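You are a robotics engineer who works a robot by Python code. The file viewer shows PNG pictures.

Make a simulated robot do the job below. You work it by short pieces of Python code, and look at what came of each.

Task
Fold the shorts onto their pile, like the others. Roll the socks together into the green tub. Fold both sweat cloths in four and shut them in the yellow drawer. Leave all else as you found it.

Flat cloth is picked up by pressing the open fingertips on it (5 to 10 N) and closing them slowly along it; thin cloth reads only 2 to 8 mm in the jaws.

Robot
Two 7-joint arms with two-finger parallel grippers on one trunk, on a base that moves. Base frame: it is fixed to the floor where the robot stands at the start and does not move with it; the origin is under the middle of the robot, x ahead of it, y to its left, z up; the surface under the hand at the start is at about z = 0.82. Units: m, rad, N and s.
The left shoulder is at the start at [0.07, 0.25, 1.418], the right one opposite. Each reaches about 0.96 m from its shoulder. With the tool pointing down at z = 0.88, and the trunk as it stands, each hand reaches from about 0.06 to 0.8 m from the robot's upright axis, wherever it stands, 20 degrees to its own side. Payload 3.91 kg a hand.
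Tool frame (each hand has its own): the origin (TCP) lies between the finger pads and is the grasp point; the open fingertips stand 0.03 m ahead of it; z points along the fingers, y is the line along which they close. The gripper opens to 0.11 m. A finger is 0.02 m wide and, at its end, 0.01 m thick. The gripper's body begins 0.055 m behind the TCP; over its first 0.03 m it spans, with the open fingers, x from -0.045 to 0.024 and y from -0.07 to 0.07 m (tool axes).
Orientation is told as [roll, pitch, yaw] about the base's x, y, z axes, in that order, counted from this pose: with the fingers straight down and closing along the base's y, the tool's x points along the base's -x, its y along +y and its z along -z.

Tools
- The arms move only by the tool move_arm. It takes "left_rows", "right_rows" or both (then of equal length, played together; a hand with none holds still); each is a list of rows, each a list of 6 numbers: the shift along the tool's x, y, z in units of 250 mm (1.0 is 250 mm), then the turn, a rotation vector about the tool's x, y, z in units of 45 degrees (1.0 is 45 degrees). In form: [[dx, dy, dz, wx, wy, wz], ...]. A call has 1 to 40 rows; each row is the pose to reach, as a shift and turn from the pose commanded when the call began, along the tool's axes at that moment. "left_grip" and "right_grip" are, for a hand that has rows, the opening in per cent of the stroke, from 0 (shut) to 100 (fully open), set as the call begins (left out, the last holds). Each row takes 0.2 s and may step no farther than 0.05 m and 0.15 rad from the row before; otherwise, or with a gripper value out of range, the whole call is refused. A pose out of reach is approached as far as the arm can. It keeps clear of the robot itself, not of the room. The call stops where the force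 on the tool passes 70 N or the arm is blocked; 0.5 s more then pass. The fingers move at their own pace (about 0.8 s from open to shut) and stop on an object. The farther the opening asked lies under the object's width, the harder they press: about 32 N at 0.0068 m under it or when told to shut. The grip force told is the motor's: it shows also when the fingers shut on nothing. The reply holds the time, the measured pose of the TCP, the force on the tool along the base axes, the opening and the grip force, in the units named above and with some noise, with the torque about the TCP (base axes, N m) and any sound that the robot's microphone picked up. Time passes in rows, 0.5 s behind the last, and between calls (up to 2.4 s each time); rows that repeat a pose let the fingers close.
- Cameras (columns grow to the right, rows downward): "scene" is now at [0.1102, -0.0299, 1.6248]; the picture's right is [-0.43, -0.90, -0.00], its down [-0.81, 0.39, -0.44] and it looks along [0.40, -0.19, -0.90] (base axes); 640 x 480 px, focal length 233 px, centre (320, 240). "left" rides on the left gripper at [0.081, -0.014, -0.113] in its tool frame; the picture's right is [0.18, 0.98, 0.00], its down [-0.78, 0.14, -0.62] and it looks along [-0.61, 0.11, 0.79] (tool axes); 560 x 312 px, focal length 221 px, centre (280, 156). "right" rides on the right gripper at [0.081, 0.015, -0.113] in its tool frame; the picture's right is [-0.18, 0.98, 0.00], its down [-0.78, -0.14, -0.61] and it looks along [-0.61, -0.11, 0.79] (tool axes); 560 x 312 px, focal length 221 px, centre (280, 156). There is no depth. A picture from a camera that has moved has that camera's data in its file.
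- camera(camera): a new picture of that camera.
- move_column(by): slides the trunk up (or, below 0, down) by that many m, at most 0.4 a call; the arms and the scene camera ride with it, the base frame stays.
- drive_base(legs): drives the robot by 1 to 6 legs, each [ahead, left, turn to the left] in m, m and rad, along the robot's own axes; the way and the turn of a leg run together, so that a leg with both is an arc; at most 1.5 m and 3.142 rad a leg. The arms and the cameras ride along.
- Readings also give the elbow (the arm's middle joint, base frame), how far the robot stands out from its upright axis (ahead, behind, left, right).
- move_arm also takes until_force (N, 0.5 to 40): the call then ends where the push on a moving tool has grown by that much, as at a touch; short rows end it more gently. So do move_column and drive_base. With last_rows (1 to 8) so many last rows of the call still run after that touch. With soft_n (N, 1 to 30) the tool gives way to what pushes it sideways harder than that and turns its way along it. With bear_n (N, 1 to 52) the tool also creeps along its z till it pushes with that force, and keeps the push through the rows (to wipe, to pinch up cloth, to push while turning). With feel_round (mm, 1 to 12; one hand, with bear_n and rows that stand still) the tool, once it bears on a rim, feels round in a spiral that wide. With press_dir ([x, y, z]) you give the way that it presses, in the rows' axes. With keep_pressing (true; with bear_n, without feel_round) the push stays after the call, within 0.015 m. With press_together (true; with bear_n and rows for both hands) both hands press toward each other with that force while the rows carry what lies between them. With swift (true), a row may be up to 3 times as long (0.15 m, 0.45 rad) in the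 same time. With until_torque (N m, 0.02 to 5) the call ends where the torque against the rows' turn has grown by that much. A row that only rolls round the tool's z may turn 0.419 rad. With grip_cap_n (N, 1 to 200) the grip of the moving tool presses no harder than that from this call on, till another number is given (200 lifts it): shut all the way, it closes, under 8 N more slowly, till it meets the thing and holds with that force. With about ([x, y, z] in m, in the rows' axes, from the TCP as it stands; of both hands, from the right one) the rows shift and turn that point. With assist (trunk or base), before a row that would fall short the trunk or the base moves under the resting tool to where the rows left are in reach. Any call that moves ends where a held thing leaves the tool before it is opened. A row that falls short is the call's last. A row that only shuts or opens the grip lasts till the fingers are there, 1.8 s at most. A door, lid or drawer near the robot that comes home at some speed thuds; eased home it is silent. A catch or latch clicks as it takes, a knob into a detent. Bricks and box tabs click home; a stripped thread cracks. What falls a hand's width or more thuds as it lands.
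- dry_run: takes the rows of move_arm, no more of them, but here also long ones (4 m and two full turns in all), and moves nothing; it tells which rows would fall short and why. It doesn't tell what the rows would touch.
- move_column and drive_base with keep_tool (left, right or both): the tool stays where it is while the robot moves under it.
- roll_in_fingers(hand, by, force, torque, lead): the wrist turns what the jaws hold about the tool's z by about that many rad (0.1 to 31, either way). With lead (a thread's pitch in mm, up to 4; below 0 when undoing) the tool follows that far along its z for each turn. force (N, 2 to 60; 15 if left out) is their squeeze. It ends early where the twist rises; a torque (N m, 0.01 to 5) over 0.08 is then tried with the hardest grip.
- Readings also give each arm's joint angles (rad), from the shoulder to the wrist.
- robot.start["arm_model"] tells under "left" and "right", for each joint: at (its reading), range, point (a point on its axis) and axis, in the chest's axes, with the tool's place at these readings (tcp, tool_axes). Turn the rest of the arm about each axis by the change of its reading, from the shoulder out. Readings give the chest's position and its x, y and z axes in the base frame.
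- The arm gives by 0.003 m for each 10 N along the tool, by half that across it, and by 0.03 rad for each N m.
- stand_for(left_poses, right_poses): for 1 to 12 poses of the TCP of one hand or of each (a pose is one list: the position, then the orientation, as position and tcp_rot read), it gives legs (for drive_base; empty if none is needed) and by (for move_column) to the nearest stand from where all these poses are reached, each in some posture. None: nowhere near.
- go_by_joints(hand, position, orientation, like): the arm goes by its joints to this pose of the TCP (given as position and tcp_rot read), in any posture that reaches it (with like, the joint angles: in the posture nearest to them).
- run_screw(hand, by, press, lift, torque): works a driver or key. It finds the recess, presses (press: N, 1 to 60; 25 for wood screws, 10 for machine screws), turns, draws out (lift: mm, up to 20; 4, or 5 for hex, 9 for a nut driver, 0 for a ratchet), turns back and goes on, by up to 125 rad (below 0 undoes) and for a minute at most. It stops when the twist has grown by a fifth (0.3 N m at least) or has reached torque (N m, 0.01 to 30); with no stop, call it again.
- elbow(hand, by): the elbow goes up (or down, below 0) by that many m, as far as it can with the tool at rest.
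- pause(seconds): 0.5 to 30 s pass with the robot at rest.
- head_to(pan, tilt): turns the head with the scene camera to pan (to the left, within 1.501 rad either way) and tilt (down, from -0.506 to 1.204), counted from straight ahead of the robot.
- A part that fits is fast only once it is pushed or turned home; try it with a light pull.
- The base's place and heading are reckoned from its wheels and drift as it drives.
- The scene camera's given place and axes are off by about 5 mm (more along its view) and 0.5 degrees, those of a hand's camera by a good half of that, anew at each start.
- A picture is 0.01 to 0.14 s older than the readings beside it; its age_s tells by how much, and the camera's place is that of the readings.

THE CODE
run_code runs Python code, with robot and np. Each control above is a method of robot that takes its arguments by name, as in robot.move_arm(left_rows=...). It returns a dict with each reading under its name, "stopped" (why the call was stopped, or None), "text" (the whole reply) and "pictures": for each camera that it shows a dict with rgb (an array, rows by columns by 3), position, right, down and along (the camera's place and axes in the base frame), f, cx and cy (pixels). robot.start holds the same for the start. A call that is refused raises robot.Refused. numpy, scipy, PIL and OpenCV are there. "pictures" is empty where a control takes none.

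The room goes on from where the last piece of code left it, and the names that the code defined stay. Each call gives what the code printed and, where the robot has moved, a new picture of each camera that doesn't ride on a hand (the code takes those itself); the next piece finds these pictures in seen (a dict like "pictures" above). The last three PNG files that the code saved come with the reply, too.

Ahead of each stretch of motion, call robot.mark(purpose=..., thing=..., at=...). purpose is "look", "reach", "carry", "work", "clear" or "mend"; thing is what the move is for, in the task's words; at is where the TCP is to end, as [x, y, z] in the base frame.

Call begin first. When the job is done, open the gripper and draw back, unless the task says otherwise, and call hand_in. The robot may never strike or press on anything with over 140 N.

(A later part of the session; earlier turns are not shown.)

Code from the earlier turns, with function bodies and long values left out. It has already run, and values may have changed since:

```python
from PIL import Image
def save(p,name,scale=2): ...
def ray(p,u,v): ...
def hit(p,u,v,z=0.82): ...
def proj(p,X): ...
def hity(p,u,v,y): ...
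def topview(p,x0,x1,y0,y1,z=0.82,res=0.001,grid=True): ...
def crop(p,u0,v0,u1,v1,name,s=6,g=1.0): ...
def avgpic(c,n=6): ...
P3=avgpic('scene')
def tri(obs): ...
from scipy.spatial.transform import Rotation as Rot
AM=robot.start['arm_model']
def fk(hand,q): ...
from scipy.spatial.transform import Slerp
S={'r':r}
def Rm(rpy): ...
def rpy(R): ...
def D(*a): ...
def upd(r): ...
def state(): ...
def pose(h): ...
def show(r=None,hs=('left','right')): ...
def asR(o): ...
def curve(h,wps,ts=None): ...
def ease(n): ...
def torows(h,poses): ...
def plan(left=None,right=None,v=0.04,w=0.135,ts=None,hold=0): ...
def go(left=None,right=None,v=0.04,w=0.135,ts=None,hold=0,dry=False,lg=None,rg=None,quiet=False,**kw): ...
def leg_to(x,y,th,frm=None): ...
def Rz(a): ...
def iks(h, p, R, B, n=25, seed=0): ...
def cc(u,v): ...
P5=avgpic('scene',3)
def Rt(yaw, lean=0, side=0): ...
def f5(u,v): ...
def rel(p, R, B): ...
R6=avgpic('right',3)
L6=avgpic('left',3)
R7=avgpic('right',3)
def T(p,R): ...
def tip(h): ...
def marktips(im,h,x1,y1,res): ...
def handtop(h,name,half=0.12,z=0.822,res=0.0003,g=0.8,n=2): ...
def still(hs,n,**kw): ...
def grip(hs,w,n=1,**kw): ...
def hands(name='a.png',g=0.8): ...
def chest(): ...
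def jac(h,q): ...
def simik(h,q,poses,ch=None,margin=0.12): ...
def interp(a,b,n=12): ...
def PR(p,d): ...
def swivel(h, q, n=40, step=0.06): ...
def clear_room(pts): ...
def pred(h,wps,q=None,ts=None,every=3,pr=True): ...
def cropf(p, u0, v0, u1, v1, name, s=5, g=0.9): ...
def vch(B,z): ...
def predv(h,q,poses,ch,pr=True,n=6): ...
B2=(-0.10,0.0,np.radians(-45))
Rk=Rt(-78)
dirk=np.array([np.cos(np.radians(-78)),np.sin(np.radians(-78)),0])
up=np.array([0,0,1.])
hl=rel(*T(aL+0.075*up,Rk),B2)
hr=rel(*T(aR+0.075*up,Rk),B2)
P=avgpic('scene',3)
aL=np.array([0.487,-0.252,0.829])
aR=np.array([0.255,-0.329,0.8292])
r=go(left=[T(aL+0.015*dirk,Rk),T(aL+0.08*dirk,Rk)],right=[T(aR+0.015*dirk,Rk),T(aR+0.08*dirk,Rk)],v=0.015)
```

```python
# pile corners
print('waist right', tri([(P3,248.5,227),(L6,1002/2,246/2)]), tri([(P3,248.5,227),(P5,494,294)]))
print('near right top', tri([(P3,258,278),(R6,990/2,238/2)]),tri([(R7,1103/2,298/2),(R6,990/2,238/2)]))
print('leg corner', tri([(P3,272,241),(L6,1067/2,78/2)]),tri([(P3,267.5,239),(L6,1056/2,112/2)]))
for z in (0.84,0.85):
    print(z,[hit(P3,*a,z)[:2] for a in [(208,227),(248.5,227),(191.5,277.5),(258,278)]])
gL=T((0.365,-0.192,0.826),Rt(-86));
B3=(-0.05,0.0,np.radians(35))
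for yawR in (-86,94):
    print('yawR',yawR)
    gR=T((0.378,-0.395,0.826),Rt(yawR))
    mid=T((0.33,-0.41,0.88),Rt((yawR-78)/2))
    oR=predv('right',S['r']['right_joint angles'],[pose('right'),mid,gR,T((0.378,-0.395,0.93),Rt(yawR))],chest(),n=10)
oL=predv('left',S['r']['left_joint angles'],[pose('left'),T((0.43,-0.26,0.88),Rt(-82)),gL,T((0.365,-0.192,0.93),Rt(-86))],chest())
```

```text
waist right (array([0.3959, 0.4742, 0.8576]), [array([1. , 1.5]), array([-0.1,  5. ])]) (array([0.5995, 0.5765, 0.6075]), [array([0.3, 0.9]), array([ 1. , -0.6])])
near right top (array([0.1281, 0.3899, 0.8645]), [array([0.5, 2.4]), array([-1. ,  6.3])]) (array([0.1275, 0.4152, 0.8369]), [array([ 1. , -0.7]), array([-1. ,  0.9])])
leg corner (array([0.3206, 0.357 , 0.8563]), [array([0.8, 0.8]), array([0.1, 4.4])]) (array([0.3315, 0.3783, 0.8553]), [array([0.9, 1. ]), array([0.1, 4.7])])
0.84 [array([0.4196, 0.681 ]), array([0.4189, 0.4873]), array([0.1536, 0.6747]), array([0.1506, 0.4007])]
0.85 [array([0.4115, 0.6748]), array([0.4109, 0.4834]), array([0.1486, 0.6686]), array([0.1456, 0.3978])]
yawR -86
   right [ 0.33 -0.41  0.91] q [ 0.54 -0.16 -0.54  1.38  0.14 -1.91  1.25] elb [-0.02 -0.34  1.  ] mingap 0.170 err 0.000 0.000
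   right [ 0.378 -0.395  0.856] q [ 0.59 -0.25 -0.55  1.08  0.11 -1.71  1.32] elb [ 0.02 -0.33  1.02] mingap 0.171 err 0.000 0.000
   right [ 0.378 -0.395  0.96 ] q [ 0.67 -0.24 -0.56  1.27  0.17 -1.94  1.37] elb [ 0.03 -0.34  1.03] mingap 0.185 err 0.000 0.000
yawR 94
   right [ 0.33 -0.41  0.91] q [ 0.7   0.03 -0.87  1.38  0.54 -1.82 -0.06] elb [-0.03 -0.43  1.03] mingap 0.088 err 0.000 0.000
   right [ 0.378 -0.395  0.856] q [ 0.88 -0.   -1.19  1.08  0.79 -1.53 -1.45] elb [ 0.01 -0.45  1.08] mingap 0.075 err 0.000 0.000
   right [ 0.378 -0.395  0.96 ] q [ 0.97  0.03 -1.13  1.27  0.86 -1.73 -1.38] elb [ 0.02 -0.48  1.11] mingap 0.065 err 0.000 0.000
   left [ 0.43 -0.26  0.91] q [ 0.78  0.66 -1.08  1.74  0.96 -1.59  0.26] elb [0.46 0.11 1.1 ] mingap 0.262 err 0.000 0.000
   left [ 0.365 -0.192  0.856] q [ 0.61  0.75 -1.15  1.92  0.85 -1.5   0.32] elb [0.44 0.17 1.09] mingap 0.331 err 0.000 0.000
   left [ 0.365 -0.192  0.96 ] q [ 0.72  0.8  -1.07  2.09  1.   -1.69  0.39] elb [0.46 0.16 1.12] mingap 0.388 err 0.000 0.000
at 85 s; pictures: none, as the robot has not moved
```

```python
robot.mark(purpose="reach",thing="the shorts' middle line",at=[0.365,-0.192,0.856])
wl=[T((0.48,-0.31,0.87),Rt(-80)),T((0.42,-0.2,0.885),Rt(-84)),T((0.365,-0.192,0.86),Rt(-86))]
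wr=[T((0.275,-0.41,0.87),Rt(-55)),T((0.31,-0.41,0.885),Rt(25)),T((0.378,-0.395,0.86),Rt(94))]
ts=[0.14,0.6,1.0]
o=pred('right',wr,ts=ts,every=4)
r=go(left=wl,right=wr,ts=ts,dry=True)
if 'every row' in r['text']:
    go(left=wl,right=wr,ts=ts,lg=0.06,rg=0.06)
    P=avgpic('scene',3)
    Image.fromarray(topview(P,0.05,0.85,-0.65,0.1,res=0.0008,z=0.828)).save('top.png')
    handtop('left','a.png',half=0.16,z=0.828,res=0.0004);handtop('right','b.png',half=0.16,z=0.828,res=0.0004);
```

```text
right [ 0.272 -0.407  0.868] q [ 0.39 -0.06 -0.56  1.52  0.15 -1.88  1.1 ] elb [-0.08 -0.33  0.96] gap 0.173 err 0.000 0.000
   right [ 0.277 -0.41   0.904] q [ 0.54  0.07 -0.75  1.56  0.42 -1.9   0.8 ] elb [-0.08 -0.41  0.99] gap 0.109 err 0.000 0.000
   right [ 0.289 -0.41   0.912] q [ 0.65  0.12 -0.87  1.53  0.56 -1.86  0.37] elb [-0.07 -0.44  1.01] gap 0.073 err 0.000 0.000
   right [ 0.305 -0.41   0.915] q [ 0.75  0.14 -0.98  1.48  0.68 -1.79 -0.1 ] elb [-0.06 -0.47  1.04] gap 0.048 err 0.000 0.000
   right [ 0.327 -0.408  0.912] q [ 0.84  0.13 -1.09  1.4   0.77 -1.71 -0.58] elb [-0.03 -0.48  1.06] gap 0.038 err 0.000 0.000
   right [ 0.358 -0.4    0.9  ] q [ 0.92  0.08 -1.2   1.26  0.85 -1.61 -1.09] elb [-0.   -0.48  1.09] gap 0.050 err 0.000 0.000
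   right [ 0.378 -0.395  0.89 ] q [ 0.96  0.03 -1.26  1.16  0.89 -1.56 -1.39] elb [ 0.02 -0.47  1.1 ] gap 0.067 err 0.000 0.000
24 rows: every row is in reach
t 90.7 stopped None base [-0.0998, -0.0059, -0.783] chest z 1.329 out [0.692, 0.289, 0.59, 0.327]
  left [0.3662, -0.1911, 0.89] [ -0.2   0.1 -85.9] F [-0.2, -0.3, 0.7] w 0.06 gf 0.2 elb [0.4471, 0.1867, 1.0947] q [0.644, 0.78, -1.124, 1.984, 0.897, -1.559, 0.337]
  right [0.3775, -0.3945, 0.8897] [-0.1 -0.1 94.5] F [0.3, 0.3, -0.7] w 0.0601 gf 0.0 elb [0.0088, -0.4434, 1.087] q [0.906, 0.01, -1.169, 1.168, 0.801, -1.604, -1.428]
  ["left joints allow a turn about the tool's z of: [3.491, -3.316]", "right joints allow a turn about the tool's z of: [3.142, -1.571]", 'stops so far: 5']
at 91 s; pictures: scene, top.png, a.png, b.png
```

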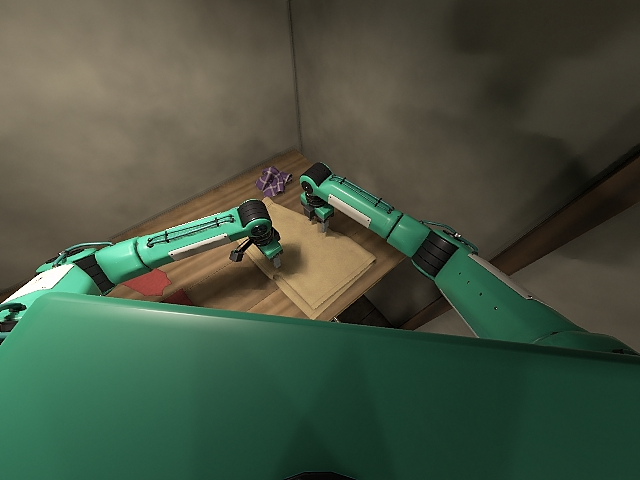

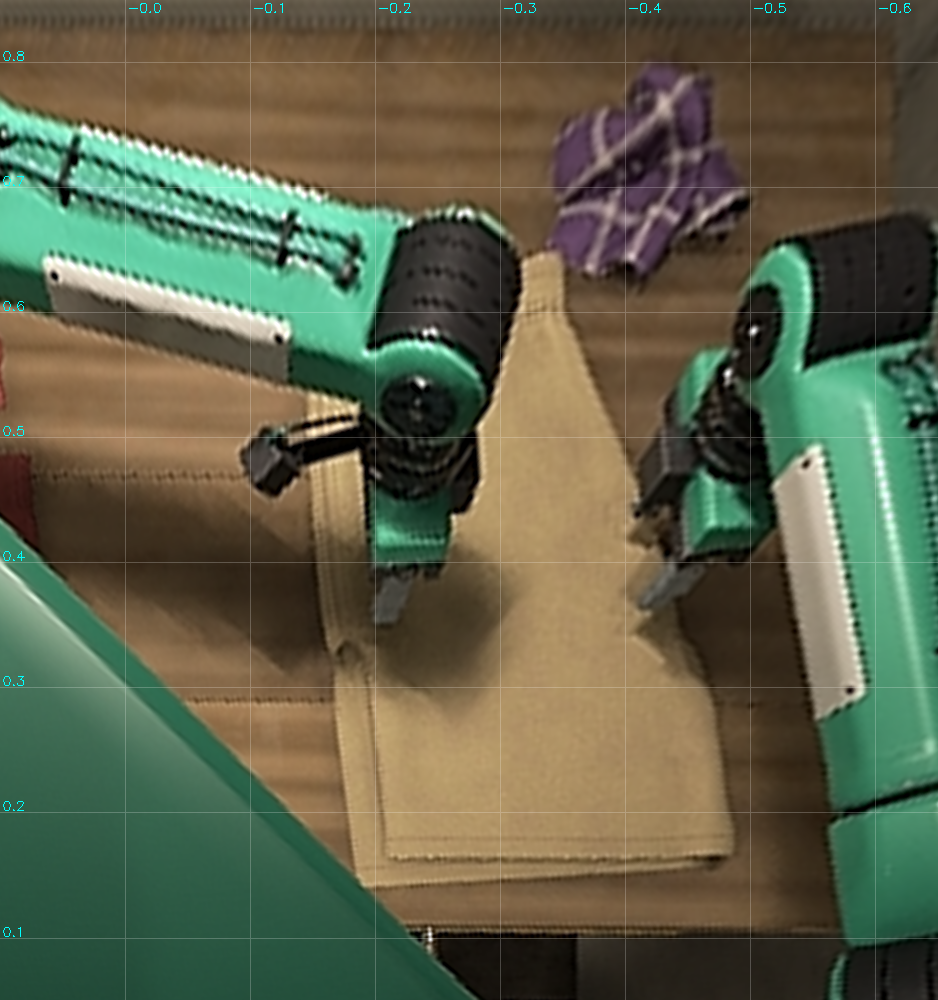

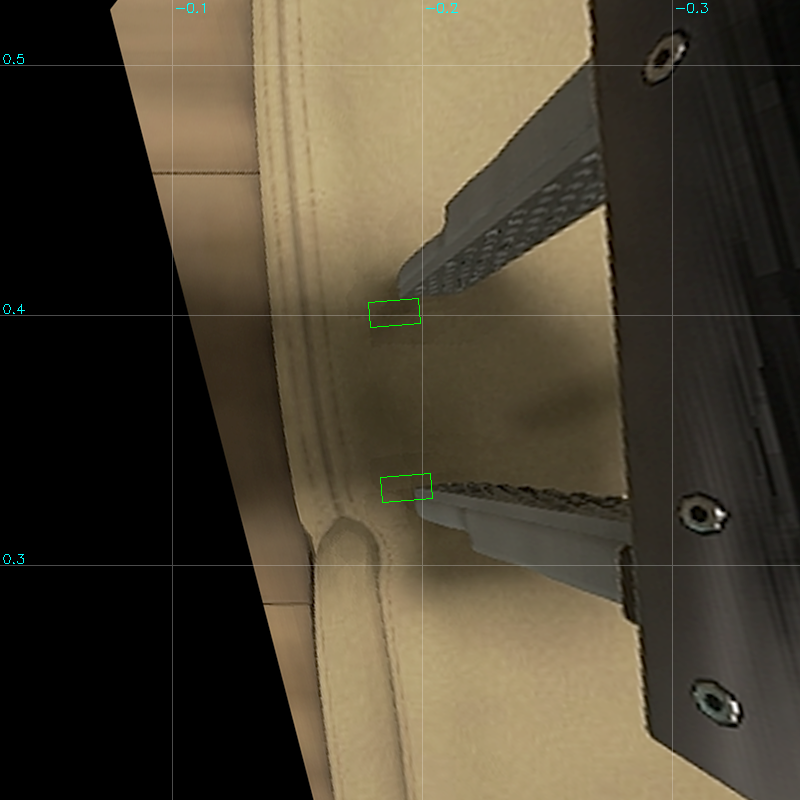

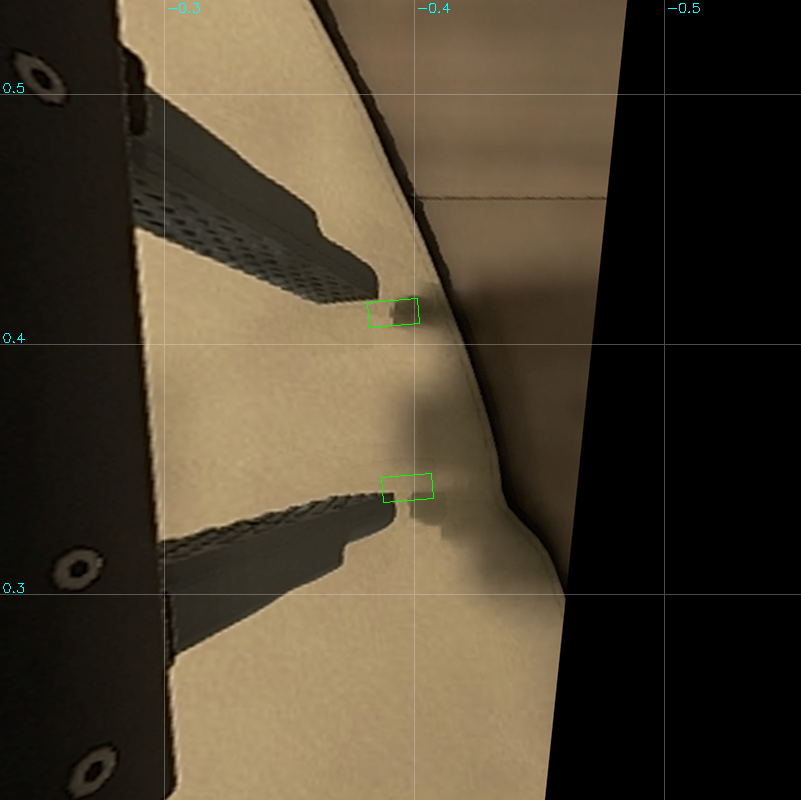

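```python
go(left=[T((0.358,-0.183,0.832),Rt(-86))],right=[T((0.371,-0.386,0.832),Rt(94))],v=0.015,quiet=True)
r=still(('left','right'),6,bear_n=8);print(tip('left'),tip('right'),r['left_wrist_force'],r['right_wrist_force'])
robot.mark(purpose="work",thing="pinch up the shorts' middle line",at=list(pose('left')[0]))
r=grip(('left','right'),0,n=7,bear_n=8,grip_cap_n=40);show()
L,R=hands()
```

```text
[ 0.3584 -0.1844  0.8242] [ 0.3718 -0.3835  0.8246] [1.3, -0.1, 7.9] [0.1, -1.7, 6.9]
t 95.9 stopped None base [-0.0999, -0.0057, -0.783] chest z 1.3296 out [0.68, 0.29, 0.587, 0.327]
  left [0.3579, -0.1846, 0.8552] [ -0.1  -0.2 -86.3] F [-1.0, -1.5, 7.8] w 0.0079 gf 19.2 elb [0.4326, 0.19, 1.0833] q [0.593, 0.771, -1.152, 1.946, 0.838, -1.492, 0.325]
  right [0.3722, -0.3832, 0.8548] [ 0.2 -0.2 93.7] F [-0.9, 1.0, 7.3] w 0.0115 gf 32.5 elb [0.0043, -0.4332, 1.0757] q [0.866, -0.005, -1.19, 1.115, 0.771, -1.548, -1.428]
  ["left joints allow a turn about the tool's z of: [3.665, -3.665]", "right joints allow a turn about the tool's z of: [2.967, -1.571]", 'stops so far: 5']
at 96 s; pictures: scene, a.png
```

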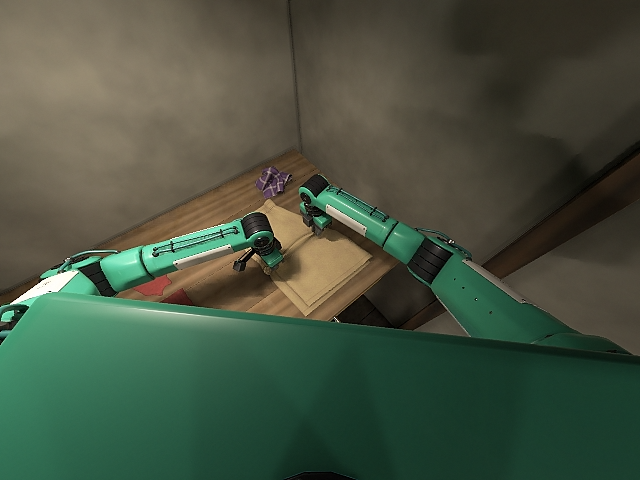

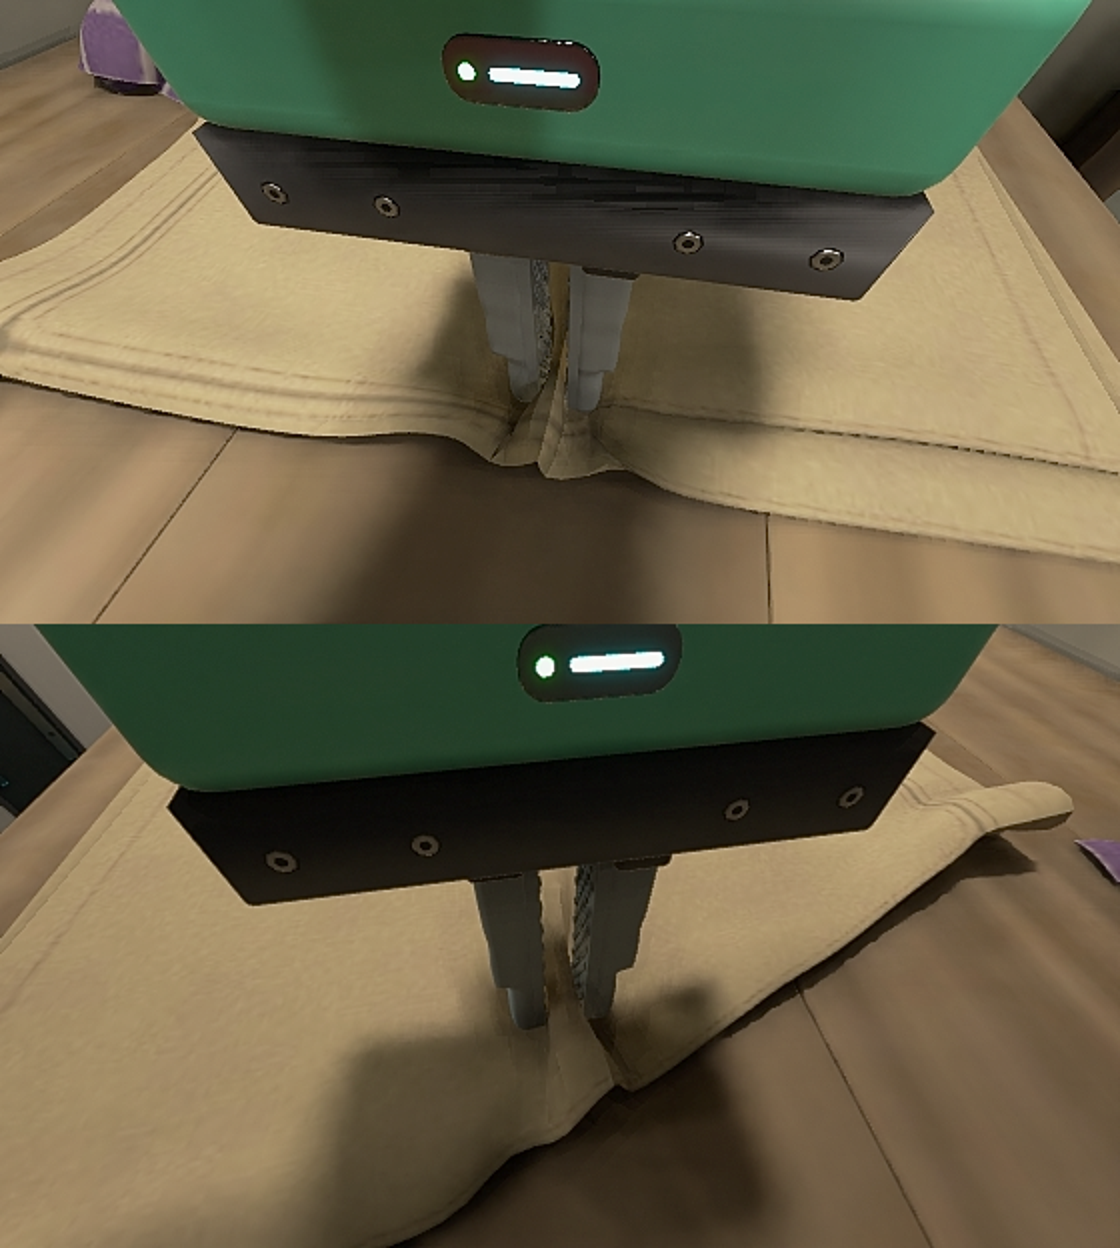

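```python
robot.mark(purpose="carry",thing="the shorts to their pile",at=[0.17,0.633,0.89])
r=upd(robot.move_column(by=0.10));show()
L,R=hands()
B3=(0.0,-0.04,np.radians(40))
def Ry(a): return Rot.from_euler('y',a,degrees=True).as_matrix()
def Rx(a): return Rot.from_euler('x',a,degrees=True).as_matrix()
def pilepose(x,z,tilt,h): return T((x,0.633 if h=='left' else 0.433,z),Ry(-tilt)@Rt(-90 if h=='left' else 90))
ch=vch(B3,r['chest position'][2])
for h in ('left','right'):
    a=rel(*pilepose(0.36,1.125,15,h),B3); print(a[0])
    p0,Ra=pose(h)
    o=pred(h,[(p0+[0,0,0.08],Ra),a],every=4)
    predv(h,o[-1][0],[pilepose(0.36,1.125,15,h),pilepose(0.44,1.085,15,h),pilepose(0.3,0.97,25,h),pilepose(0.165,0.87,40,h)],ch)
```

```text
t 97.7 stopped None base [-0.0999, -0.0056, -0.783] chest z 1.4293 out [0.68, 0.289, 0.587, 0.327]
  left [0.3582, -0.1834, 0.9506] [ -0.1   0.1 -86.3] F [0.0, -1.2, -0.9] w 0.0073 gf 17.9 elb [0.4349, 0.1913, 1.1817] q [0.588, 0.771, -1.155, 1.944, 0.829, -1.489, 0.326]
  right [0.3722, -0.3837, 0.9491] [-0.1 -0.1 93.6] F [-0.5, 0.6, 0.2] w 0.0094 gf 31.9 elb [0.0024, -0.4309, 1.1709] q [0.857, 0.0, -1.192, 1.126, 0.764, -1.539, -1.421]
  ['stops so far: 5']
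[ 0.6019 -0.2962  1.154 ]
   left [ 0.358 -0.183  0.97 ] q [ 0.61  0.78 -1.14  1.97  0.85 -1.53  0.34] elb [0.44 0.18 1.19] gap 0.396 err 0.000 0.000
   left [ 0.364 -0.186  1.061] q [ 0.74  0.83 -1.1   2.13  0.97 -1.65  0.2 ] elb [0.47 0.17 1.23] gap 0.399 err 0.000 0.000
   left [ 0.4   -0.203  1.108] q [ 0.86  0.87 -1.1   2.12  1.05 -1.62 -0.24] elb [0.49 0.17 1.26] gap 0.395 err 0.000 0.000
   left [ 0.47  -0.235  1.139] q [ 0.97  0.89 -1.09  1.96  1.14 -1.53 -0.79] elb [0.5  0.16 1.29] gap 0.377 err 0.000 0.000
   left [ 0.567 -0.28   1.153] q [ 1.08  0.83 -1.08  1.63  1.23 -1.44 -1.45] elb [0.51 0.13 1.3 ] gap 0.345 err 0.000 0.000
   left [ 0.602 -0.296  1.154] q [ 1.11  0.79 -1.08  1.49  1.26 -1.41 -1.67] elb [0.51 0.11 1.31] gap 0.333 err 0.000 0.000
   left [0.432 0.633 1.114] q [ 1.15  0.53 -1.14  1.13  1.2  -1.35 -1.75] elb [0.02 0.55 1.29] mingap 1.067 err 0.000 0.000
   left [0.287 0.633 0.997] q [ 0.79  0.87 -1.09  1.47  1.2  -0.96 -1.79] elb [-0.15  0.55  1.25] mingap 1.066 err 0.000 0.000
   left [0.146 0.633 0.893] q [ 0.38  1.07 -1.    1.46  1.66 -0.4  -2.36] elb [-0.26  0.52  1.24] mingap 1.038 err 0.000 0.000
[ 0.4027 -0.3141  1.154 ]
   right [ 0.372 -0.384  0.969] q [ 0.87  0.01 -1.18  1.16  0.78 -1.57 -1.41] elb [ 0.01 -0.45  1.17] gap 0.080 err 0.000 0.000
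   right [ 0.373 -0.382  1.06 ] q [ 0.92  0.03 -1.1   1.34  0.77 -1.75 -1.14] elb [ 0.01 -0.47  1.19] gap 0.069 err 0.000 0.000
   right [ 0.377 -0.372  1.107] q [ 0.92 -0.02 -1.03  1.41  0.67 -1.87 -0.72] elb [ 0.03 -0.46  1.19] gap 0.086 err 0.000 0.000
   right [ 0.386 -0.352  1.139] q [ 1.01 -0.05 -1.12  1.43  0.71 -1.9  -0.23] elb [ 0.05 -0.46  1.22] gap 0.095 err 0.000 0.000
   right [ 0.398 -0.324  1.153] q [ 1.13 -0.1  -1.26  1.38  0.81 -1.9   0.28] elb [ 0.08 -0.46  1.26] gap 0.099 err 0.000 0.000
   right [ 0.403 -0.314  1.154] q [ 1.16 -0.13 -1.3   1.35  0.84 -1.89  0.43] elb [ 0.09 -0.45  1.27] gap 0.103 err 0.000 0.000
   right [0.432 0.433 1.114] q [ 1.15 -0.03 -1.31  1.21  0.83 -1.73  0.26] elb [0.47 0.07 1.27] mingap 0.629 err 0.000 0.000
   right [0.287 0.433 0.997] q [ 0.97 -0.25 -1.55  1.13  0.6  -1.7   0.52] elb [0.38 0.11 1.22] mingap 0.634 err 0.000 0.000
   right [0.146 0.433 0.893] q [ 0.63 -0.4  -1.67  0.66  0.14 -1.68  0.62] elb [0.26 0.08 1.14] mingap 0.637 err 0.160 0.198
at 98 s; pictures: scene, a.png
```

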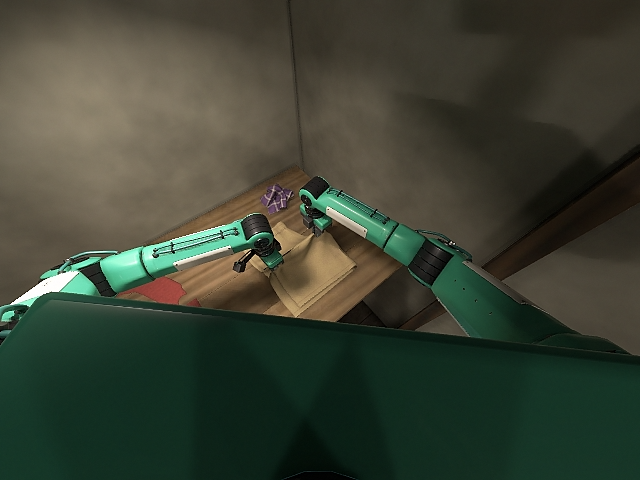

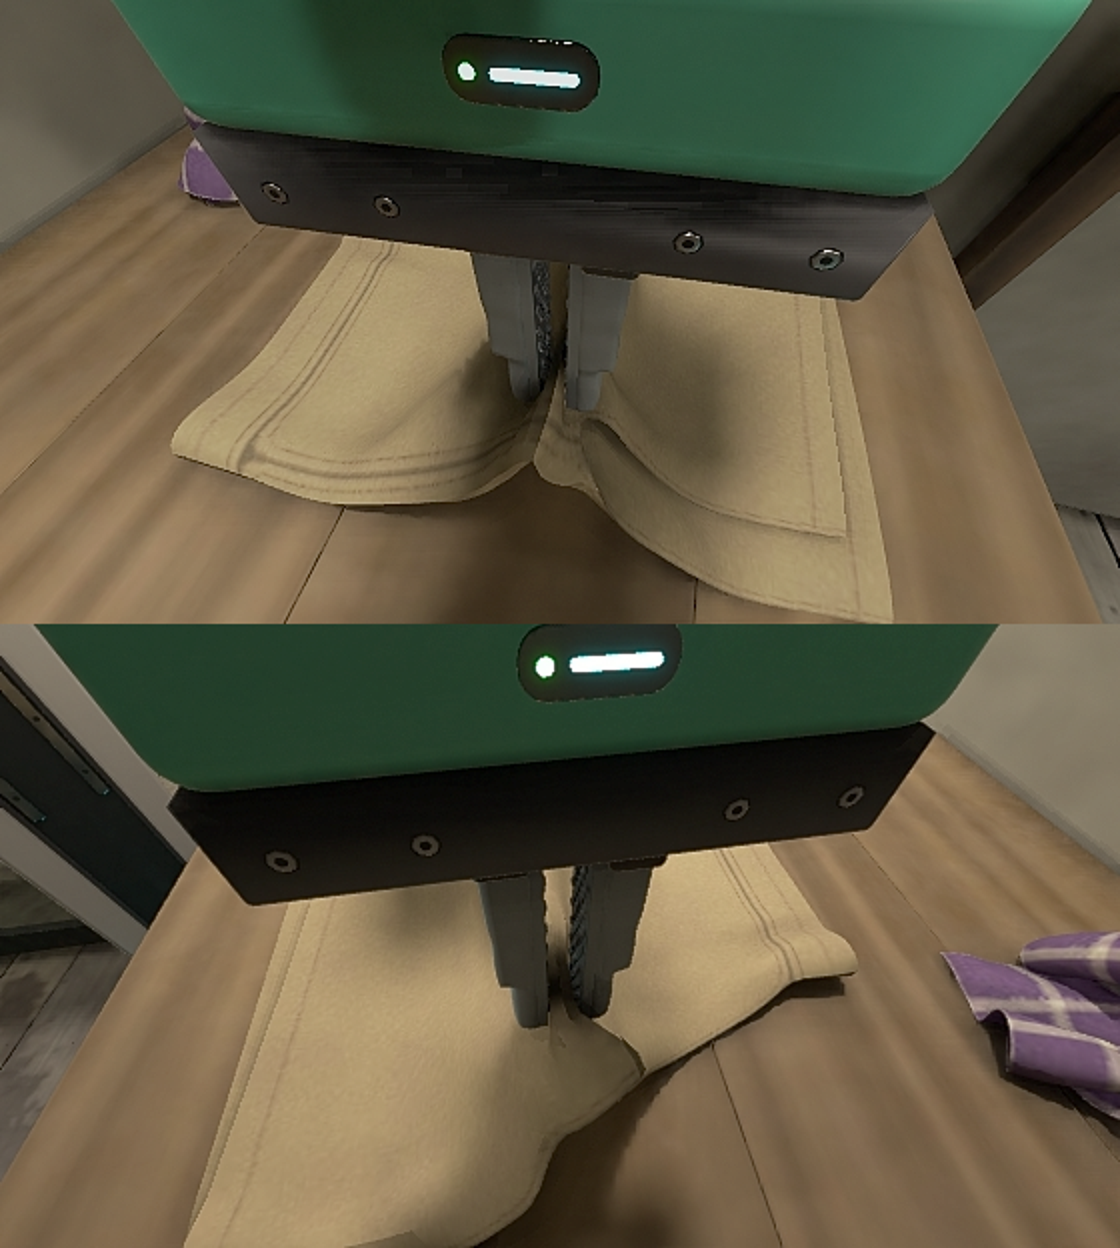

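```python
def pilepose(x,z,tilt,h,lean=0,y0=0.633): return T((x,y0 if h=='left' else y0-0.2,z),Ry(-tilt)@Rx(lean)@Rt(-90 if h=='left' else 90))
qs={'left':np.array([1.11,0.79,-1.08,1.49,1.26,-1.41,-1.67]),'right':np.array([1.16,-0.13,-1.3,1.35,0.84,-1.89,0.43])}
def marg(h,q):
    rg=np.array(AM[h]['range']); m=np.minimum(q-rg[:,0],rg[:,1]-q); m[3]-=0.35 if q[3]<1 else 0; return m.min()
res=[]
for bx,by,hd in [(-0.05,-0.03,45),(-0.05,-0.03,55),(0.0,-0.03,55),(0.0,-0.03,62),(-0.1,-0.03,45),(0.04,-0.03,65),(-0.05,0.0,50)]:
  for z in (1.43,1.37):
    B=(bx,by,np.radians(hd)); ch=vch(B,z); line=[]
    for h in ('left','right'):
        ln=10
        ps=[pilepose(0.36,1.12,20,h,ln),pilepose(0.43,1.085,22,h,ln),pilepose(0.3,0.97,22,h,ln),pilepose(0.165,0.87,25,h,ln)]
        o0=simik(h,qs[h],[ps[0]]*4,ch)
        o=predv(h,o0[-1][0],ps,ch,pr=False,n=4)
        line.append((round(min(marg(h,a[0]) for a in o),2),round(max(a[2] for a in o),3),o[3][0].round(2),o[-1][0].round(2)))
    print(bx,by,hd,z,line[0][:3],line[1][:2],line[1][3])
```

```text
-0.05 -0.03 45 1.43 (np.float64(0.72), np.float64(0.0), array([ 1.16,  0.35, -1.19,  1.1 ,  0.99, -1.2 , -1.63])) (np.float64(0.19), np.float64(0.0)) [ 0.77 -0.21 -1.64  1.14  0.35 -1.52  0.7 ]
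-0.05 -0.03 45 1.37 (np.float64(0.63), np.float64(0.0), array([ 1.23,  0.37, -1.17,  1.15,  1.02, -1.29, -1.62])) (np.float64(0.18), np.float64(0.0)) [ 0.84 -0.19 -1.61  1.29  0.41 -1.65  0.71]
-0.05 -0.03 55 1.43 (np.float64(0.43), np.float64(0.0), array([ 1.22,  0.06, -1.22,  0.82,  1.01, -1.15, -1.78])) (np.float64(0.23), np.float64(0.0)) [ 0.76 -0.04 -1.56  1.29  0.34 -1.59  0.78]
-0.05 -0.03 55 1.37 (np.float64(0.48), np.float64(0.0), array([ 1.29,  0.08, -1.2 ,  0.89,  1.04, -1.24, -1.75])) (np.float64(0.15), np.float64(0.0)) [ 0.85 -0.02 -1.56  1.43  0.44 -1.71  0.81]
0.0 -0.03 55 1.43 (np.float64(0.62), np.float64(0.0), array([ 1.17,  0.21, -1.22,  1.06,  1.  , -1.19, -1.7 ])) (np.float64(0.17), np.float64(0.0)) [ 0.75 -0.13 -1.61  1.24  0.35 -1.62  0.84]
0.0 -0.03 55 1.37 (np.float64(0.63), np.float64(0.0), array([ 1.24,  0.23, -1.2 ,  1.12,  1.04, -1.28, -1.68])) (np.float64(0.15), np.float64(0.0)) [ 0.9  -0.12 -1.67  1.38  0.52 -1.7   0.92]
0.0 -0.03 62 1.43 (np.float64(0.41), np.float64(0.0), array([ 1.21,  0.01, -1.24,  0.87,  1.02, -1.16, -1.81])) (np.float64(0.15), np.float64(0.0)) [ 0.75 -0.02 -1.57  1.34  0.36 -1.66  0.91]
0.0 -0.03 62 1.37 (np.float64(0.43), np.float64(0.0), array([ 1.28,  0.03, -1.22,  0.93,  1.05, -1.25, -1.78])) (np.float64(0.15), np.float64(0.0)) [ 0.92  0.   -1.66  1.48  0.55 -1.73  1.01]
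-0.1 -0.03 45 1.43 (np.float64(0.47), np.float64(0.0), array([ 1.21,  0.2 , -1.19,  0.85,  1.  , -1.15, -1.71])) (np.float64(0.27), np.float64(0.0)) [ 0.79 -0.14 -1.59  1.17  0.36 -1.49  0.64]
-0.1 -0.03 45 1.37 (np.float64(0.53), np.float64(0.0), array([ 1.28,  0.23, -1.17,  0.92,  1.03, -1.25, -1.69])) (np.float64(0.24), np.float64(0.0)) [ 0.86 -0.11 -1.56  1.32  0.41 -1.62  0.65]
0.04 -0.03 65 1.43 (np.float64(0.45), np.float64(0.0), array([ 1.19,  0.05, -1.25,  0.98,  1.02, -1.18, -1.8 ])) (np.float64(0.15), np.float64(0.0)) [ 0.8  -0.05 -1.65  1.32  0.45 -1.66  1.02]
0.04 -0.03 65 1.37 (np.float64(0.47), np.float64(0.0), array([ 1.26,  0.07, -1.23,  1.04,  1.06, -1.27, -1.77])) (np.float64(0.15), np.float64(0.0)) [ 0.96 -0.04 -1.72  1.46  0.63 -1.73  1.12]
-0.05 0.0 50 1.43 (np.float64(0.62), np.float64(0.0), array([ 1.17,  0.22, -1.22,  1.07,  0.97, -1.2 , -1.61])) (np.float64(0.22), np.float64(0.0)) [ 0.74 -0.07 -1.61  1.33  0.32 -1.6   0.77]
-0.05 0.0 50 1.37 (np.float64(0.62), np.float64(0.0), array([ 1.24,  0.24, -1.2 ,  1.12,  1.01, -1.29, -1.6 ])) (np.float64(0.15), np.float64(0.0)) [ 0.84 -0.05 -1.62  1.47  0.43 -1.72  0.81]
at 98 s; pictures: none, as the robot has not moved
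```

```python
B3=(-0.06,-0.03,np.radians(48))
W={}
for h in ('left','right'):
    a=rel(*pilepose(0.36,1.125,18,h,12),B3); p0,Ra=pose(h)
    mid=(p0+[0,0,0.09]+0.08*(a[0]-p0),Slerp([0,1],Rot.from_matrix([Ra,a[1]]))(0.1).as_matrix())
    W[h]=[mid,a]
ts=[0.25,1]
o=pred('right',W['right'],ts=ts,every=4)
pl=plan(W['left'],W['right'],ts=ts)
print([round(np.linalg.norm((a[0]+0.03*a[1][:,2])-(b[0]+0.03*b[1][:,2])),3) for a,b in zip(pl['left'],pl['right'])])
go(W['left'],W['right'],ts=ts,dry=True);
```

```text
right [ 0.372 -0.384  0.965] q [ 0.86  0.01 -1.18  1.16  0.77 -1.56 -1.39] elb [ 0.01 -0.45  1.17] gap 0.080 err 0.000 0.000
   right [ 0.369 -0.389  1.063] q [ 0.91  0.05 -1.08  1.38  0.77 -1.74 -1.12] elb [ 0.   -0.47  1.19] gap 0.059 err 0.000 0.000
   right [ 0.361 -0.401  1.112] q [ 0.88  0.07 -0.98  1.53  0.63 -1.82 -0.64] elb [-0.01 -0.47  1.18] gap 0.055 err 0.000 0.000
   right [ 0.349 -0.419  1.144] q [ 0.85  0.07 -0.92  1.63  0.49 -1.9  -0.19] elb [-0.01 -0.47  1.17] gap 0.054 err 0.000 0.000
   right [ 0.336 -0.439  1.153] q [ 0.92  0.15 -1.01  1.67  0.5  -1.91  0.28] elb [-0.02 -0.5   1.19] gap 0.023 err 0.000 0.000
[np.float64(0.2), np.float64(0.197), np.float64(0.192), np.float64(0.186), np.float64(0.18), np.float64(0.172), np.float64(0.163), np.float64(0.154), np.float64(0.145), np.float64(0.138), np.float64(0.134), np.float64(0.134), np.float64(0.14), np.float64(0.152), np.float64(0.171), np.float64(0.189), np.float64(0.2)]
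17 rows: every row is in reach
at 98 s; pictures: scene
```

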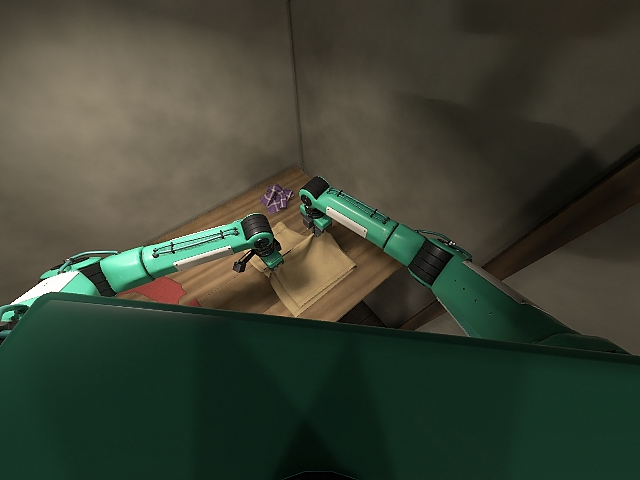

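```python
W={}
for h in ('left','right'):
    p0,Ra=pose(h); W[h]=[(p0+[0.04,0.035,0.205],Ry(-8)@Ra)]
o=pred('right',W['right'],every=2)
if min(clear_room(a[1]) for a in o)>0.05:
    r=go(W['left'],W['right'],v=0.035)
    L,R=hands()
    P=avgpic('scene',2);crop(P,180,100,460,340,'b.png',4)
```

```text
right [ 0.376 -0.381  0.967] q [ 0.87  0.   -1.18  1.16  0.77 -1.56 -1.41] elb [ 0.01 -0.45  1.17] gap 0.083 err 0.000 0.000
   right [ 0.39  -0.368  1.039] q [ 0.93 -0.   -1.14  1.27  0.79 -1.65 -1.35] elb [ 0.02 -0.46  1.19] gap 0.080 err 0.000 0.000
   right [ 0.404 -0.356  1.111] q [ 1.   -0.03 -1.09  1.35  0.82 -1.74 -1.3 ] elb [ 0.04 -0.46  1.21] gap 0.086 err 0.000 0.000
   right [ 0.412 -0.349  1.154] q [ 1.04 -0.05 -1.06  1.37  0.84 -1.78 -1.27] elb [ 0.05 -0.46  1.23] gap 0.091 err 0.000 0.000
t 100.6 stopped None base [-0.0999, -0.0058, -0.783] chest z 1.4297 out [0.67, 0.289, 0.639, 0.325]
  left [0.3958, -0.1459, 1.1568] [  8.   -0.4 -86.3] F [0.0, 0.0, -1.8] w 0.0072 gf 17.8 elb [0.4864, 0.2189, 1.2843] q [0.88, 0.97, -1.038, 2.286, 1.107, -1.805, 0.431]
  right [0.4112, -0.3462, 1.1539] [-7.6  0.6 93.4] F [0.2, 1.0, -0.6] w 0.0093 gf 31.6 elb [0.0489, -0.4458, 1.2361] q [1.045, -0.059, -1.066, 1.37, 0.84, -1.791, -1.262]
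  ["left joints allow a turn about the tool's z of: [3.491, -2.618]", "right joints allow a turn about the tool's z of: [2.269, -1.745]", 'stops so far: 5']
at 104 s; pictures: scene, a.png, b.png
```

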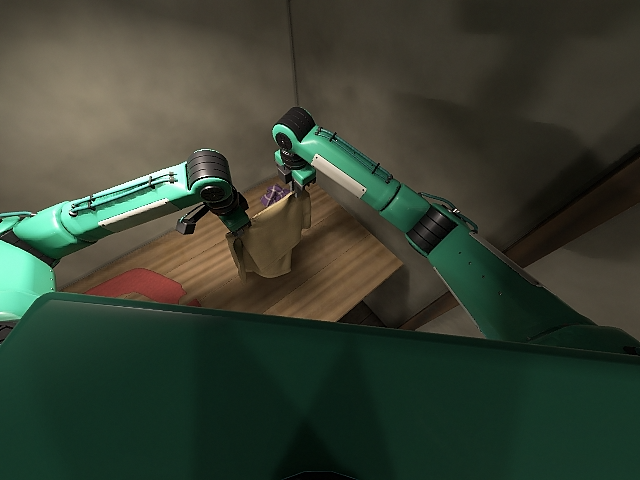

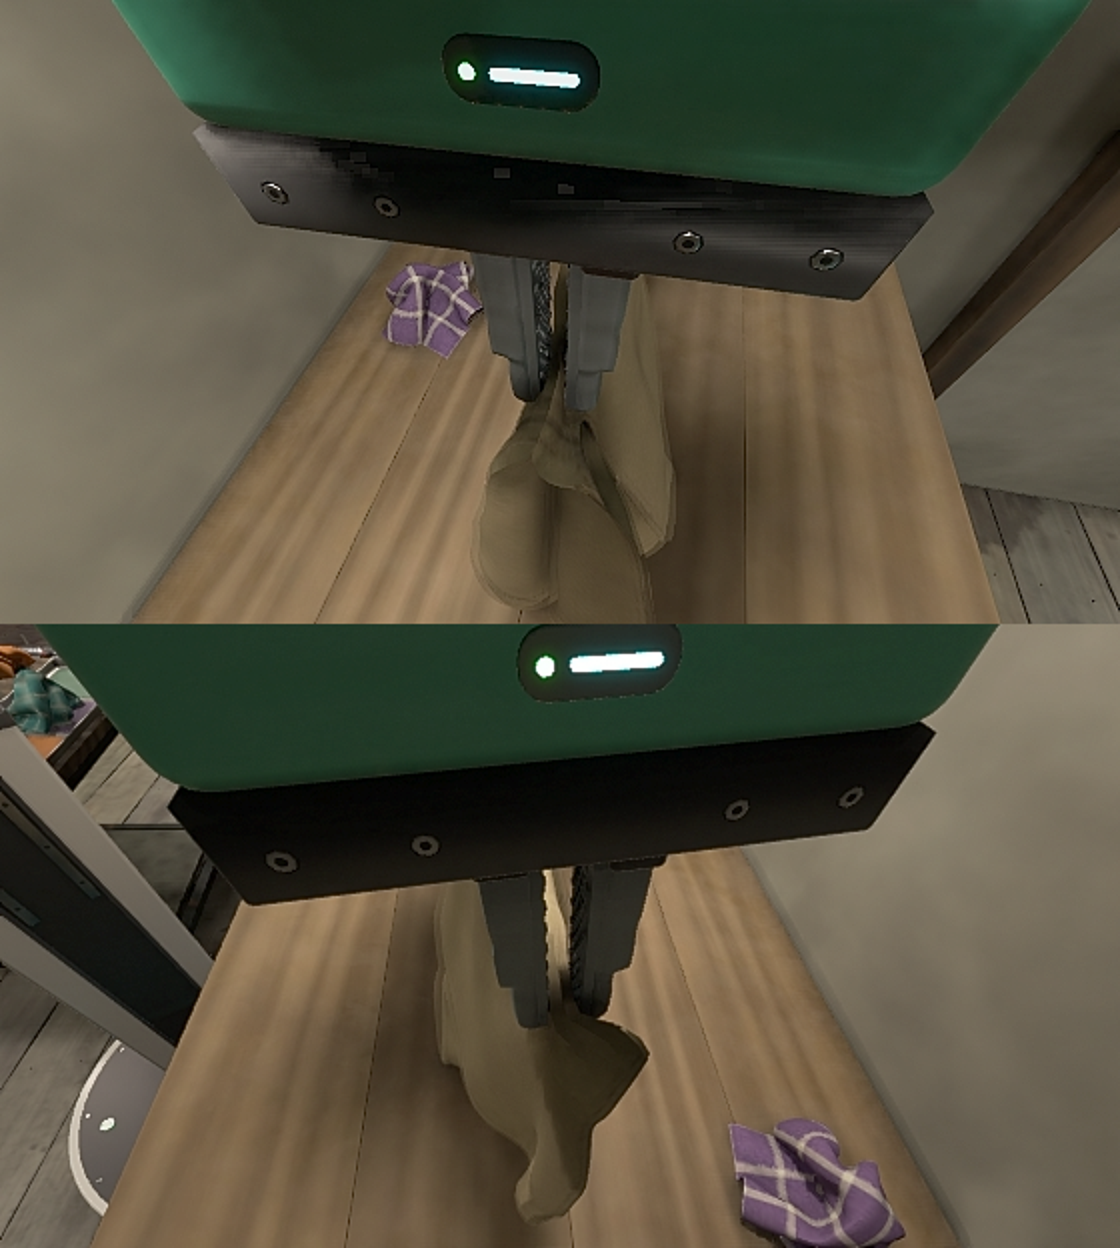

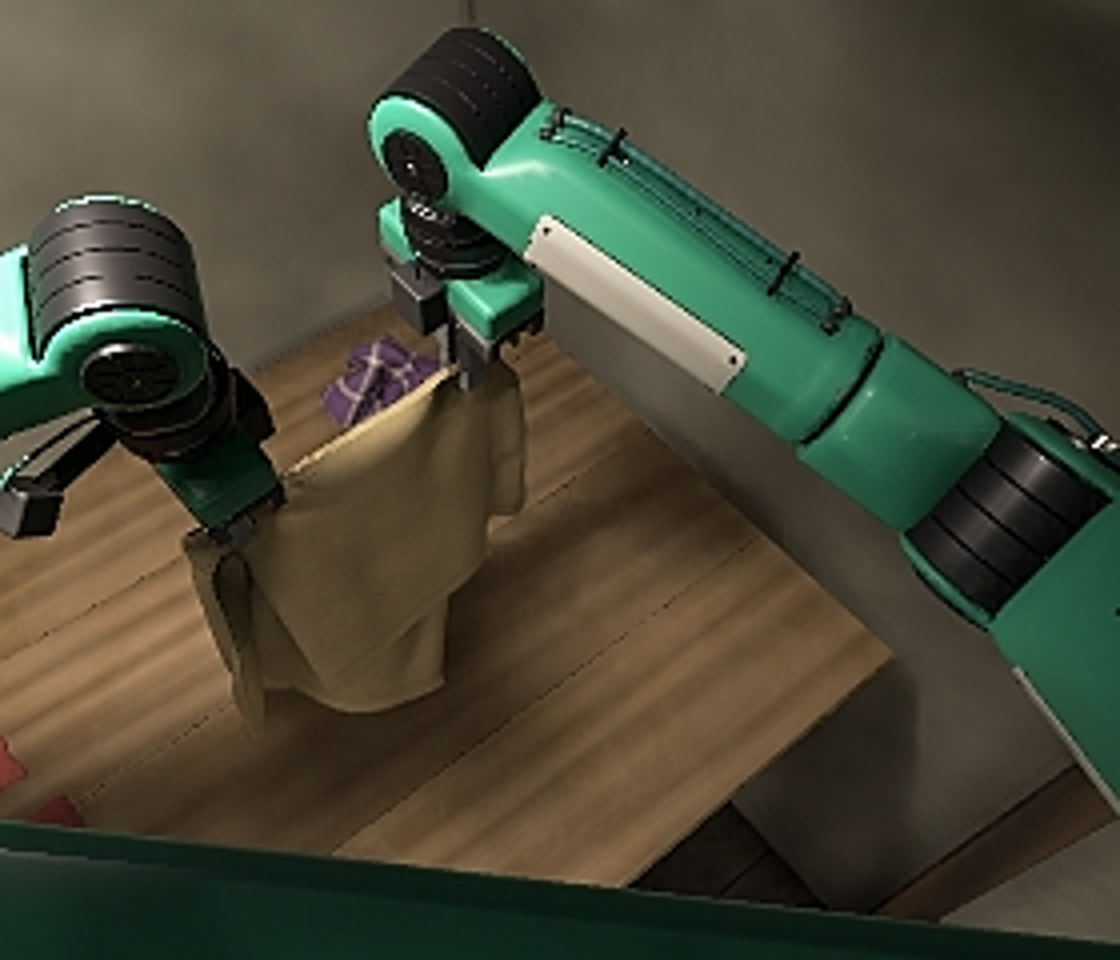

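```python
r=upd(robot.drive_base(legs=[leg_to(*B3)]));show();print(r['chest axes'])
P11=avgpic('scene',3);crop(P11,160,80,520,360,'b.png',3)
Image.fromarray(topview(P11,0.05,0.85,0.0,0.8,res=0.0008,z=0.845)).save('top.png')
L,R=hands()
```

```text
t 108.5 stopped None base [-0.0645, -0.0271, 0.788] chest z 1.4281 out [0.67, 0.29, 0.641, 0.314]
  left [0.0772, 0.4745, 1.1545] [ 7.9 -0.5  3.6] F [0.4, 0.6, -2.2] w 0.0073 gf 17.1 elb [-0.2651, 0.5633, 1.2795] q [0.895, 0.93, -1.049, 2.243, 1.101, -1.819, 0.422]
  right [0.2808, 0.4905, 1.152] [  -7.6    0.6 -176.6] F [-0.9, -0.1, -0.9] w 0.0037 gf 32.0 elb [0.3843, 0.1242, 1.2347] q [1.045, -0.049, -1.058, 1.34, 0.846, -1.768, -1.295]
  ['stops so far: 5']
[[0.7041, 0.7101, -0.0037], [-0.7101, 0.7041, -0.001], [0.0019, 0.0033, 1.0]]
at 112 s; pictures: scene, b.png, top.png, a.png
```

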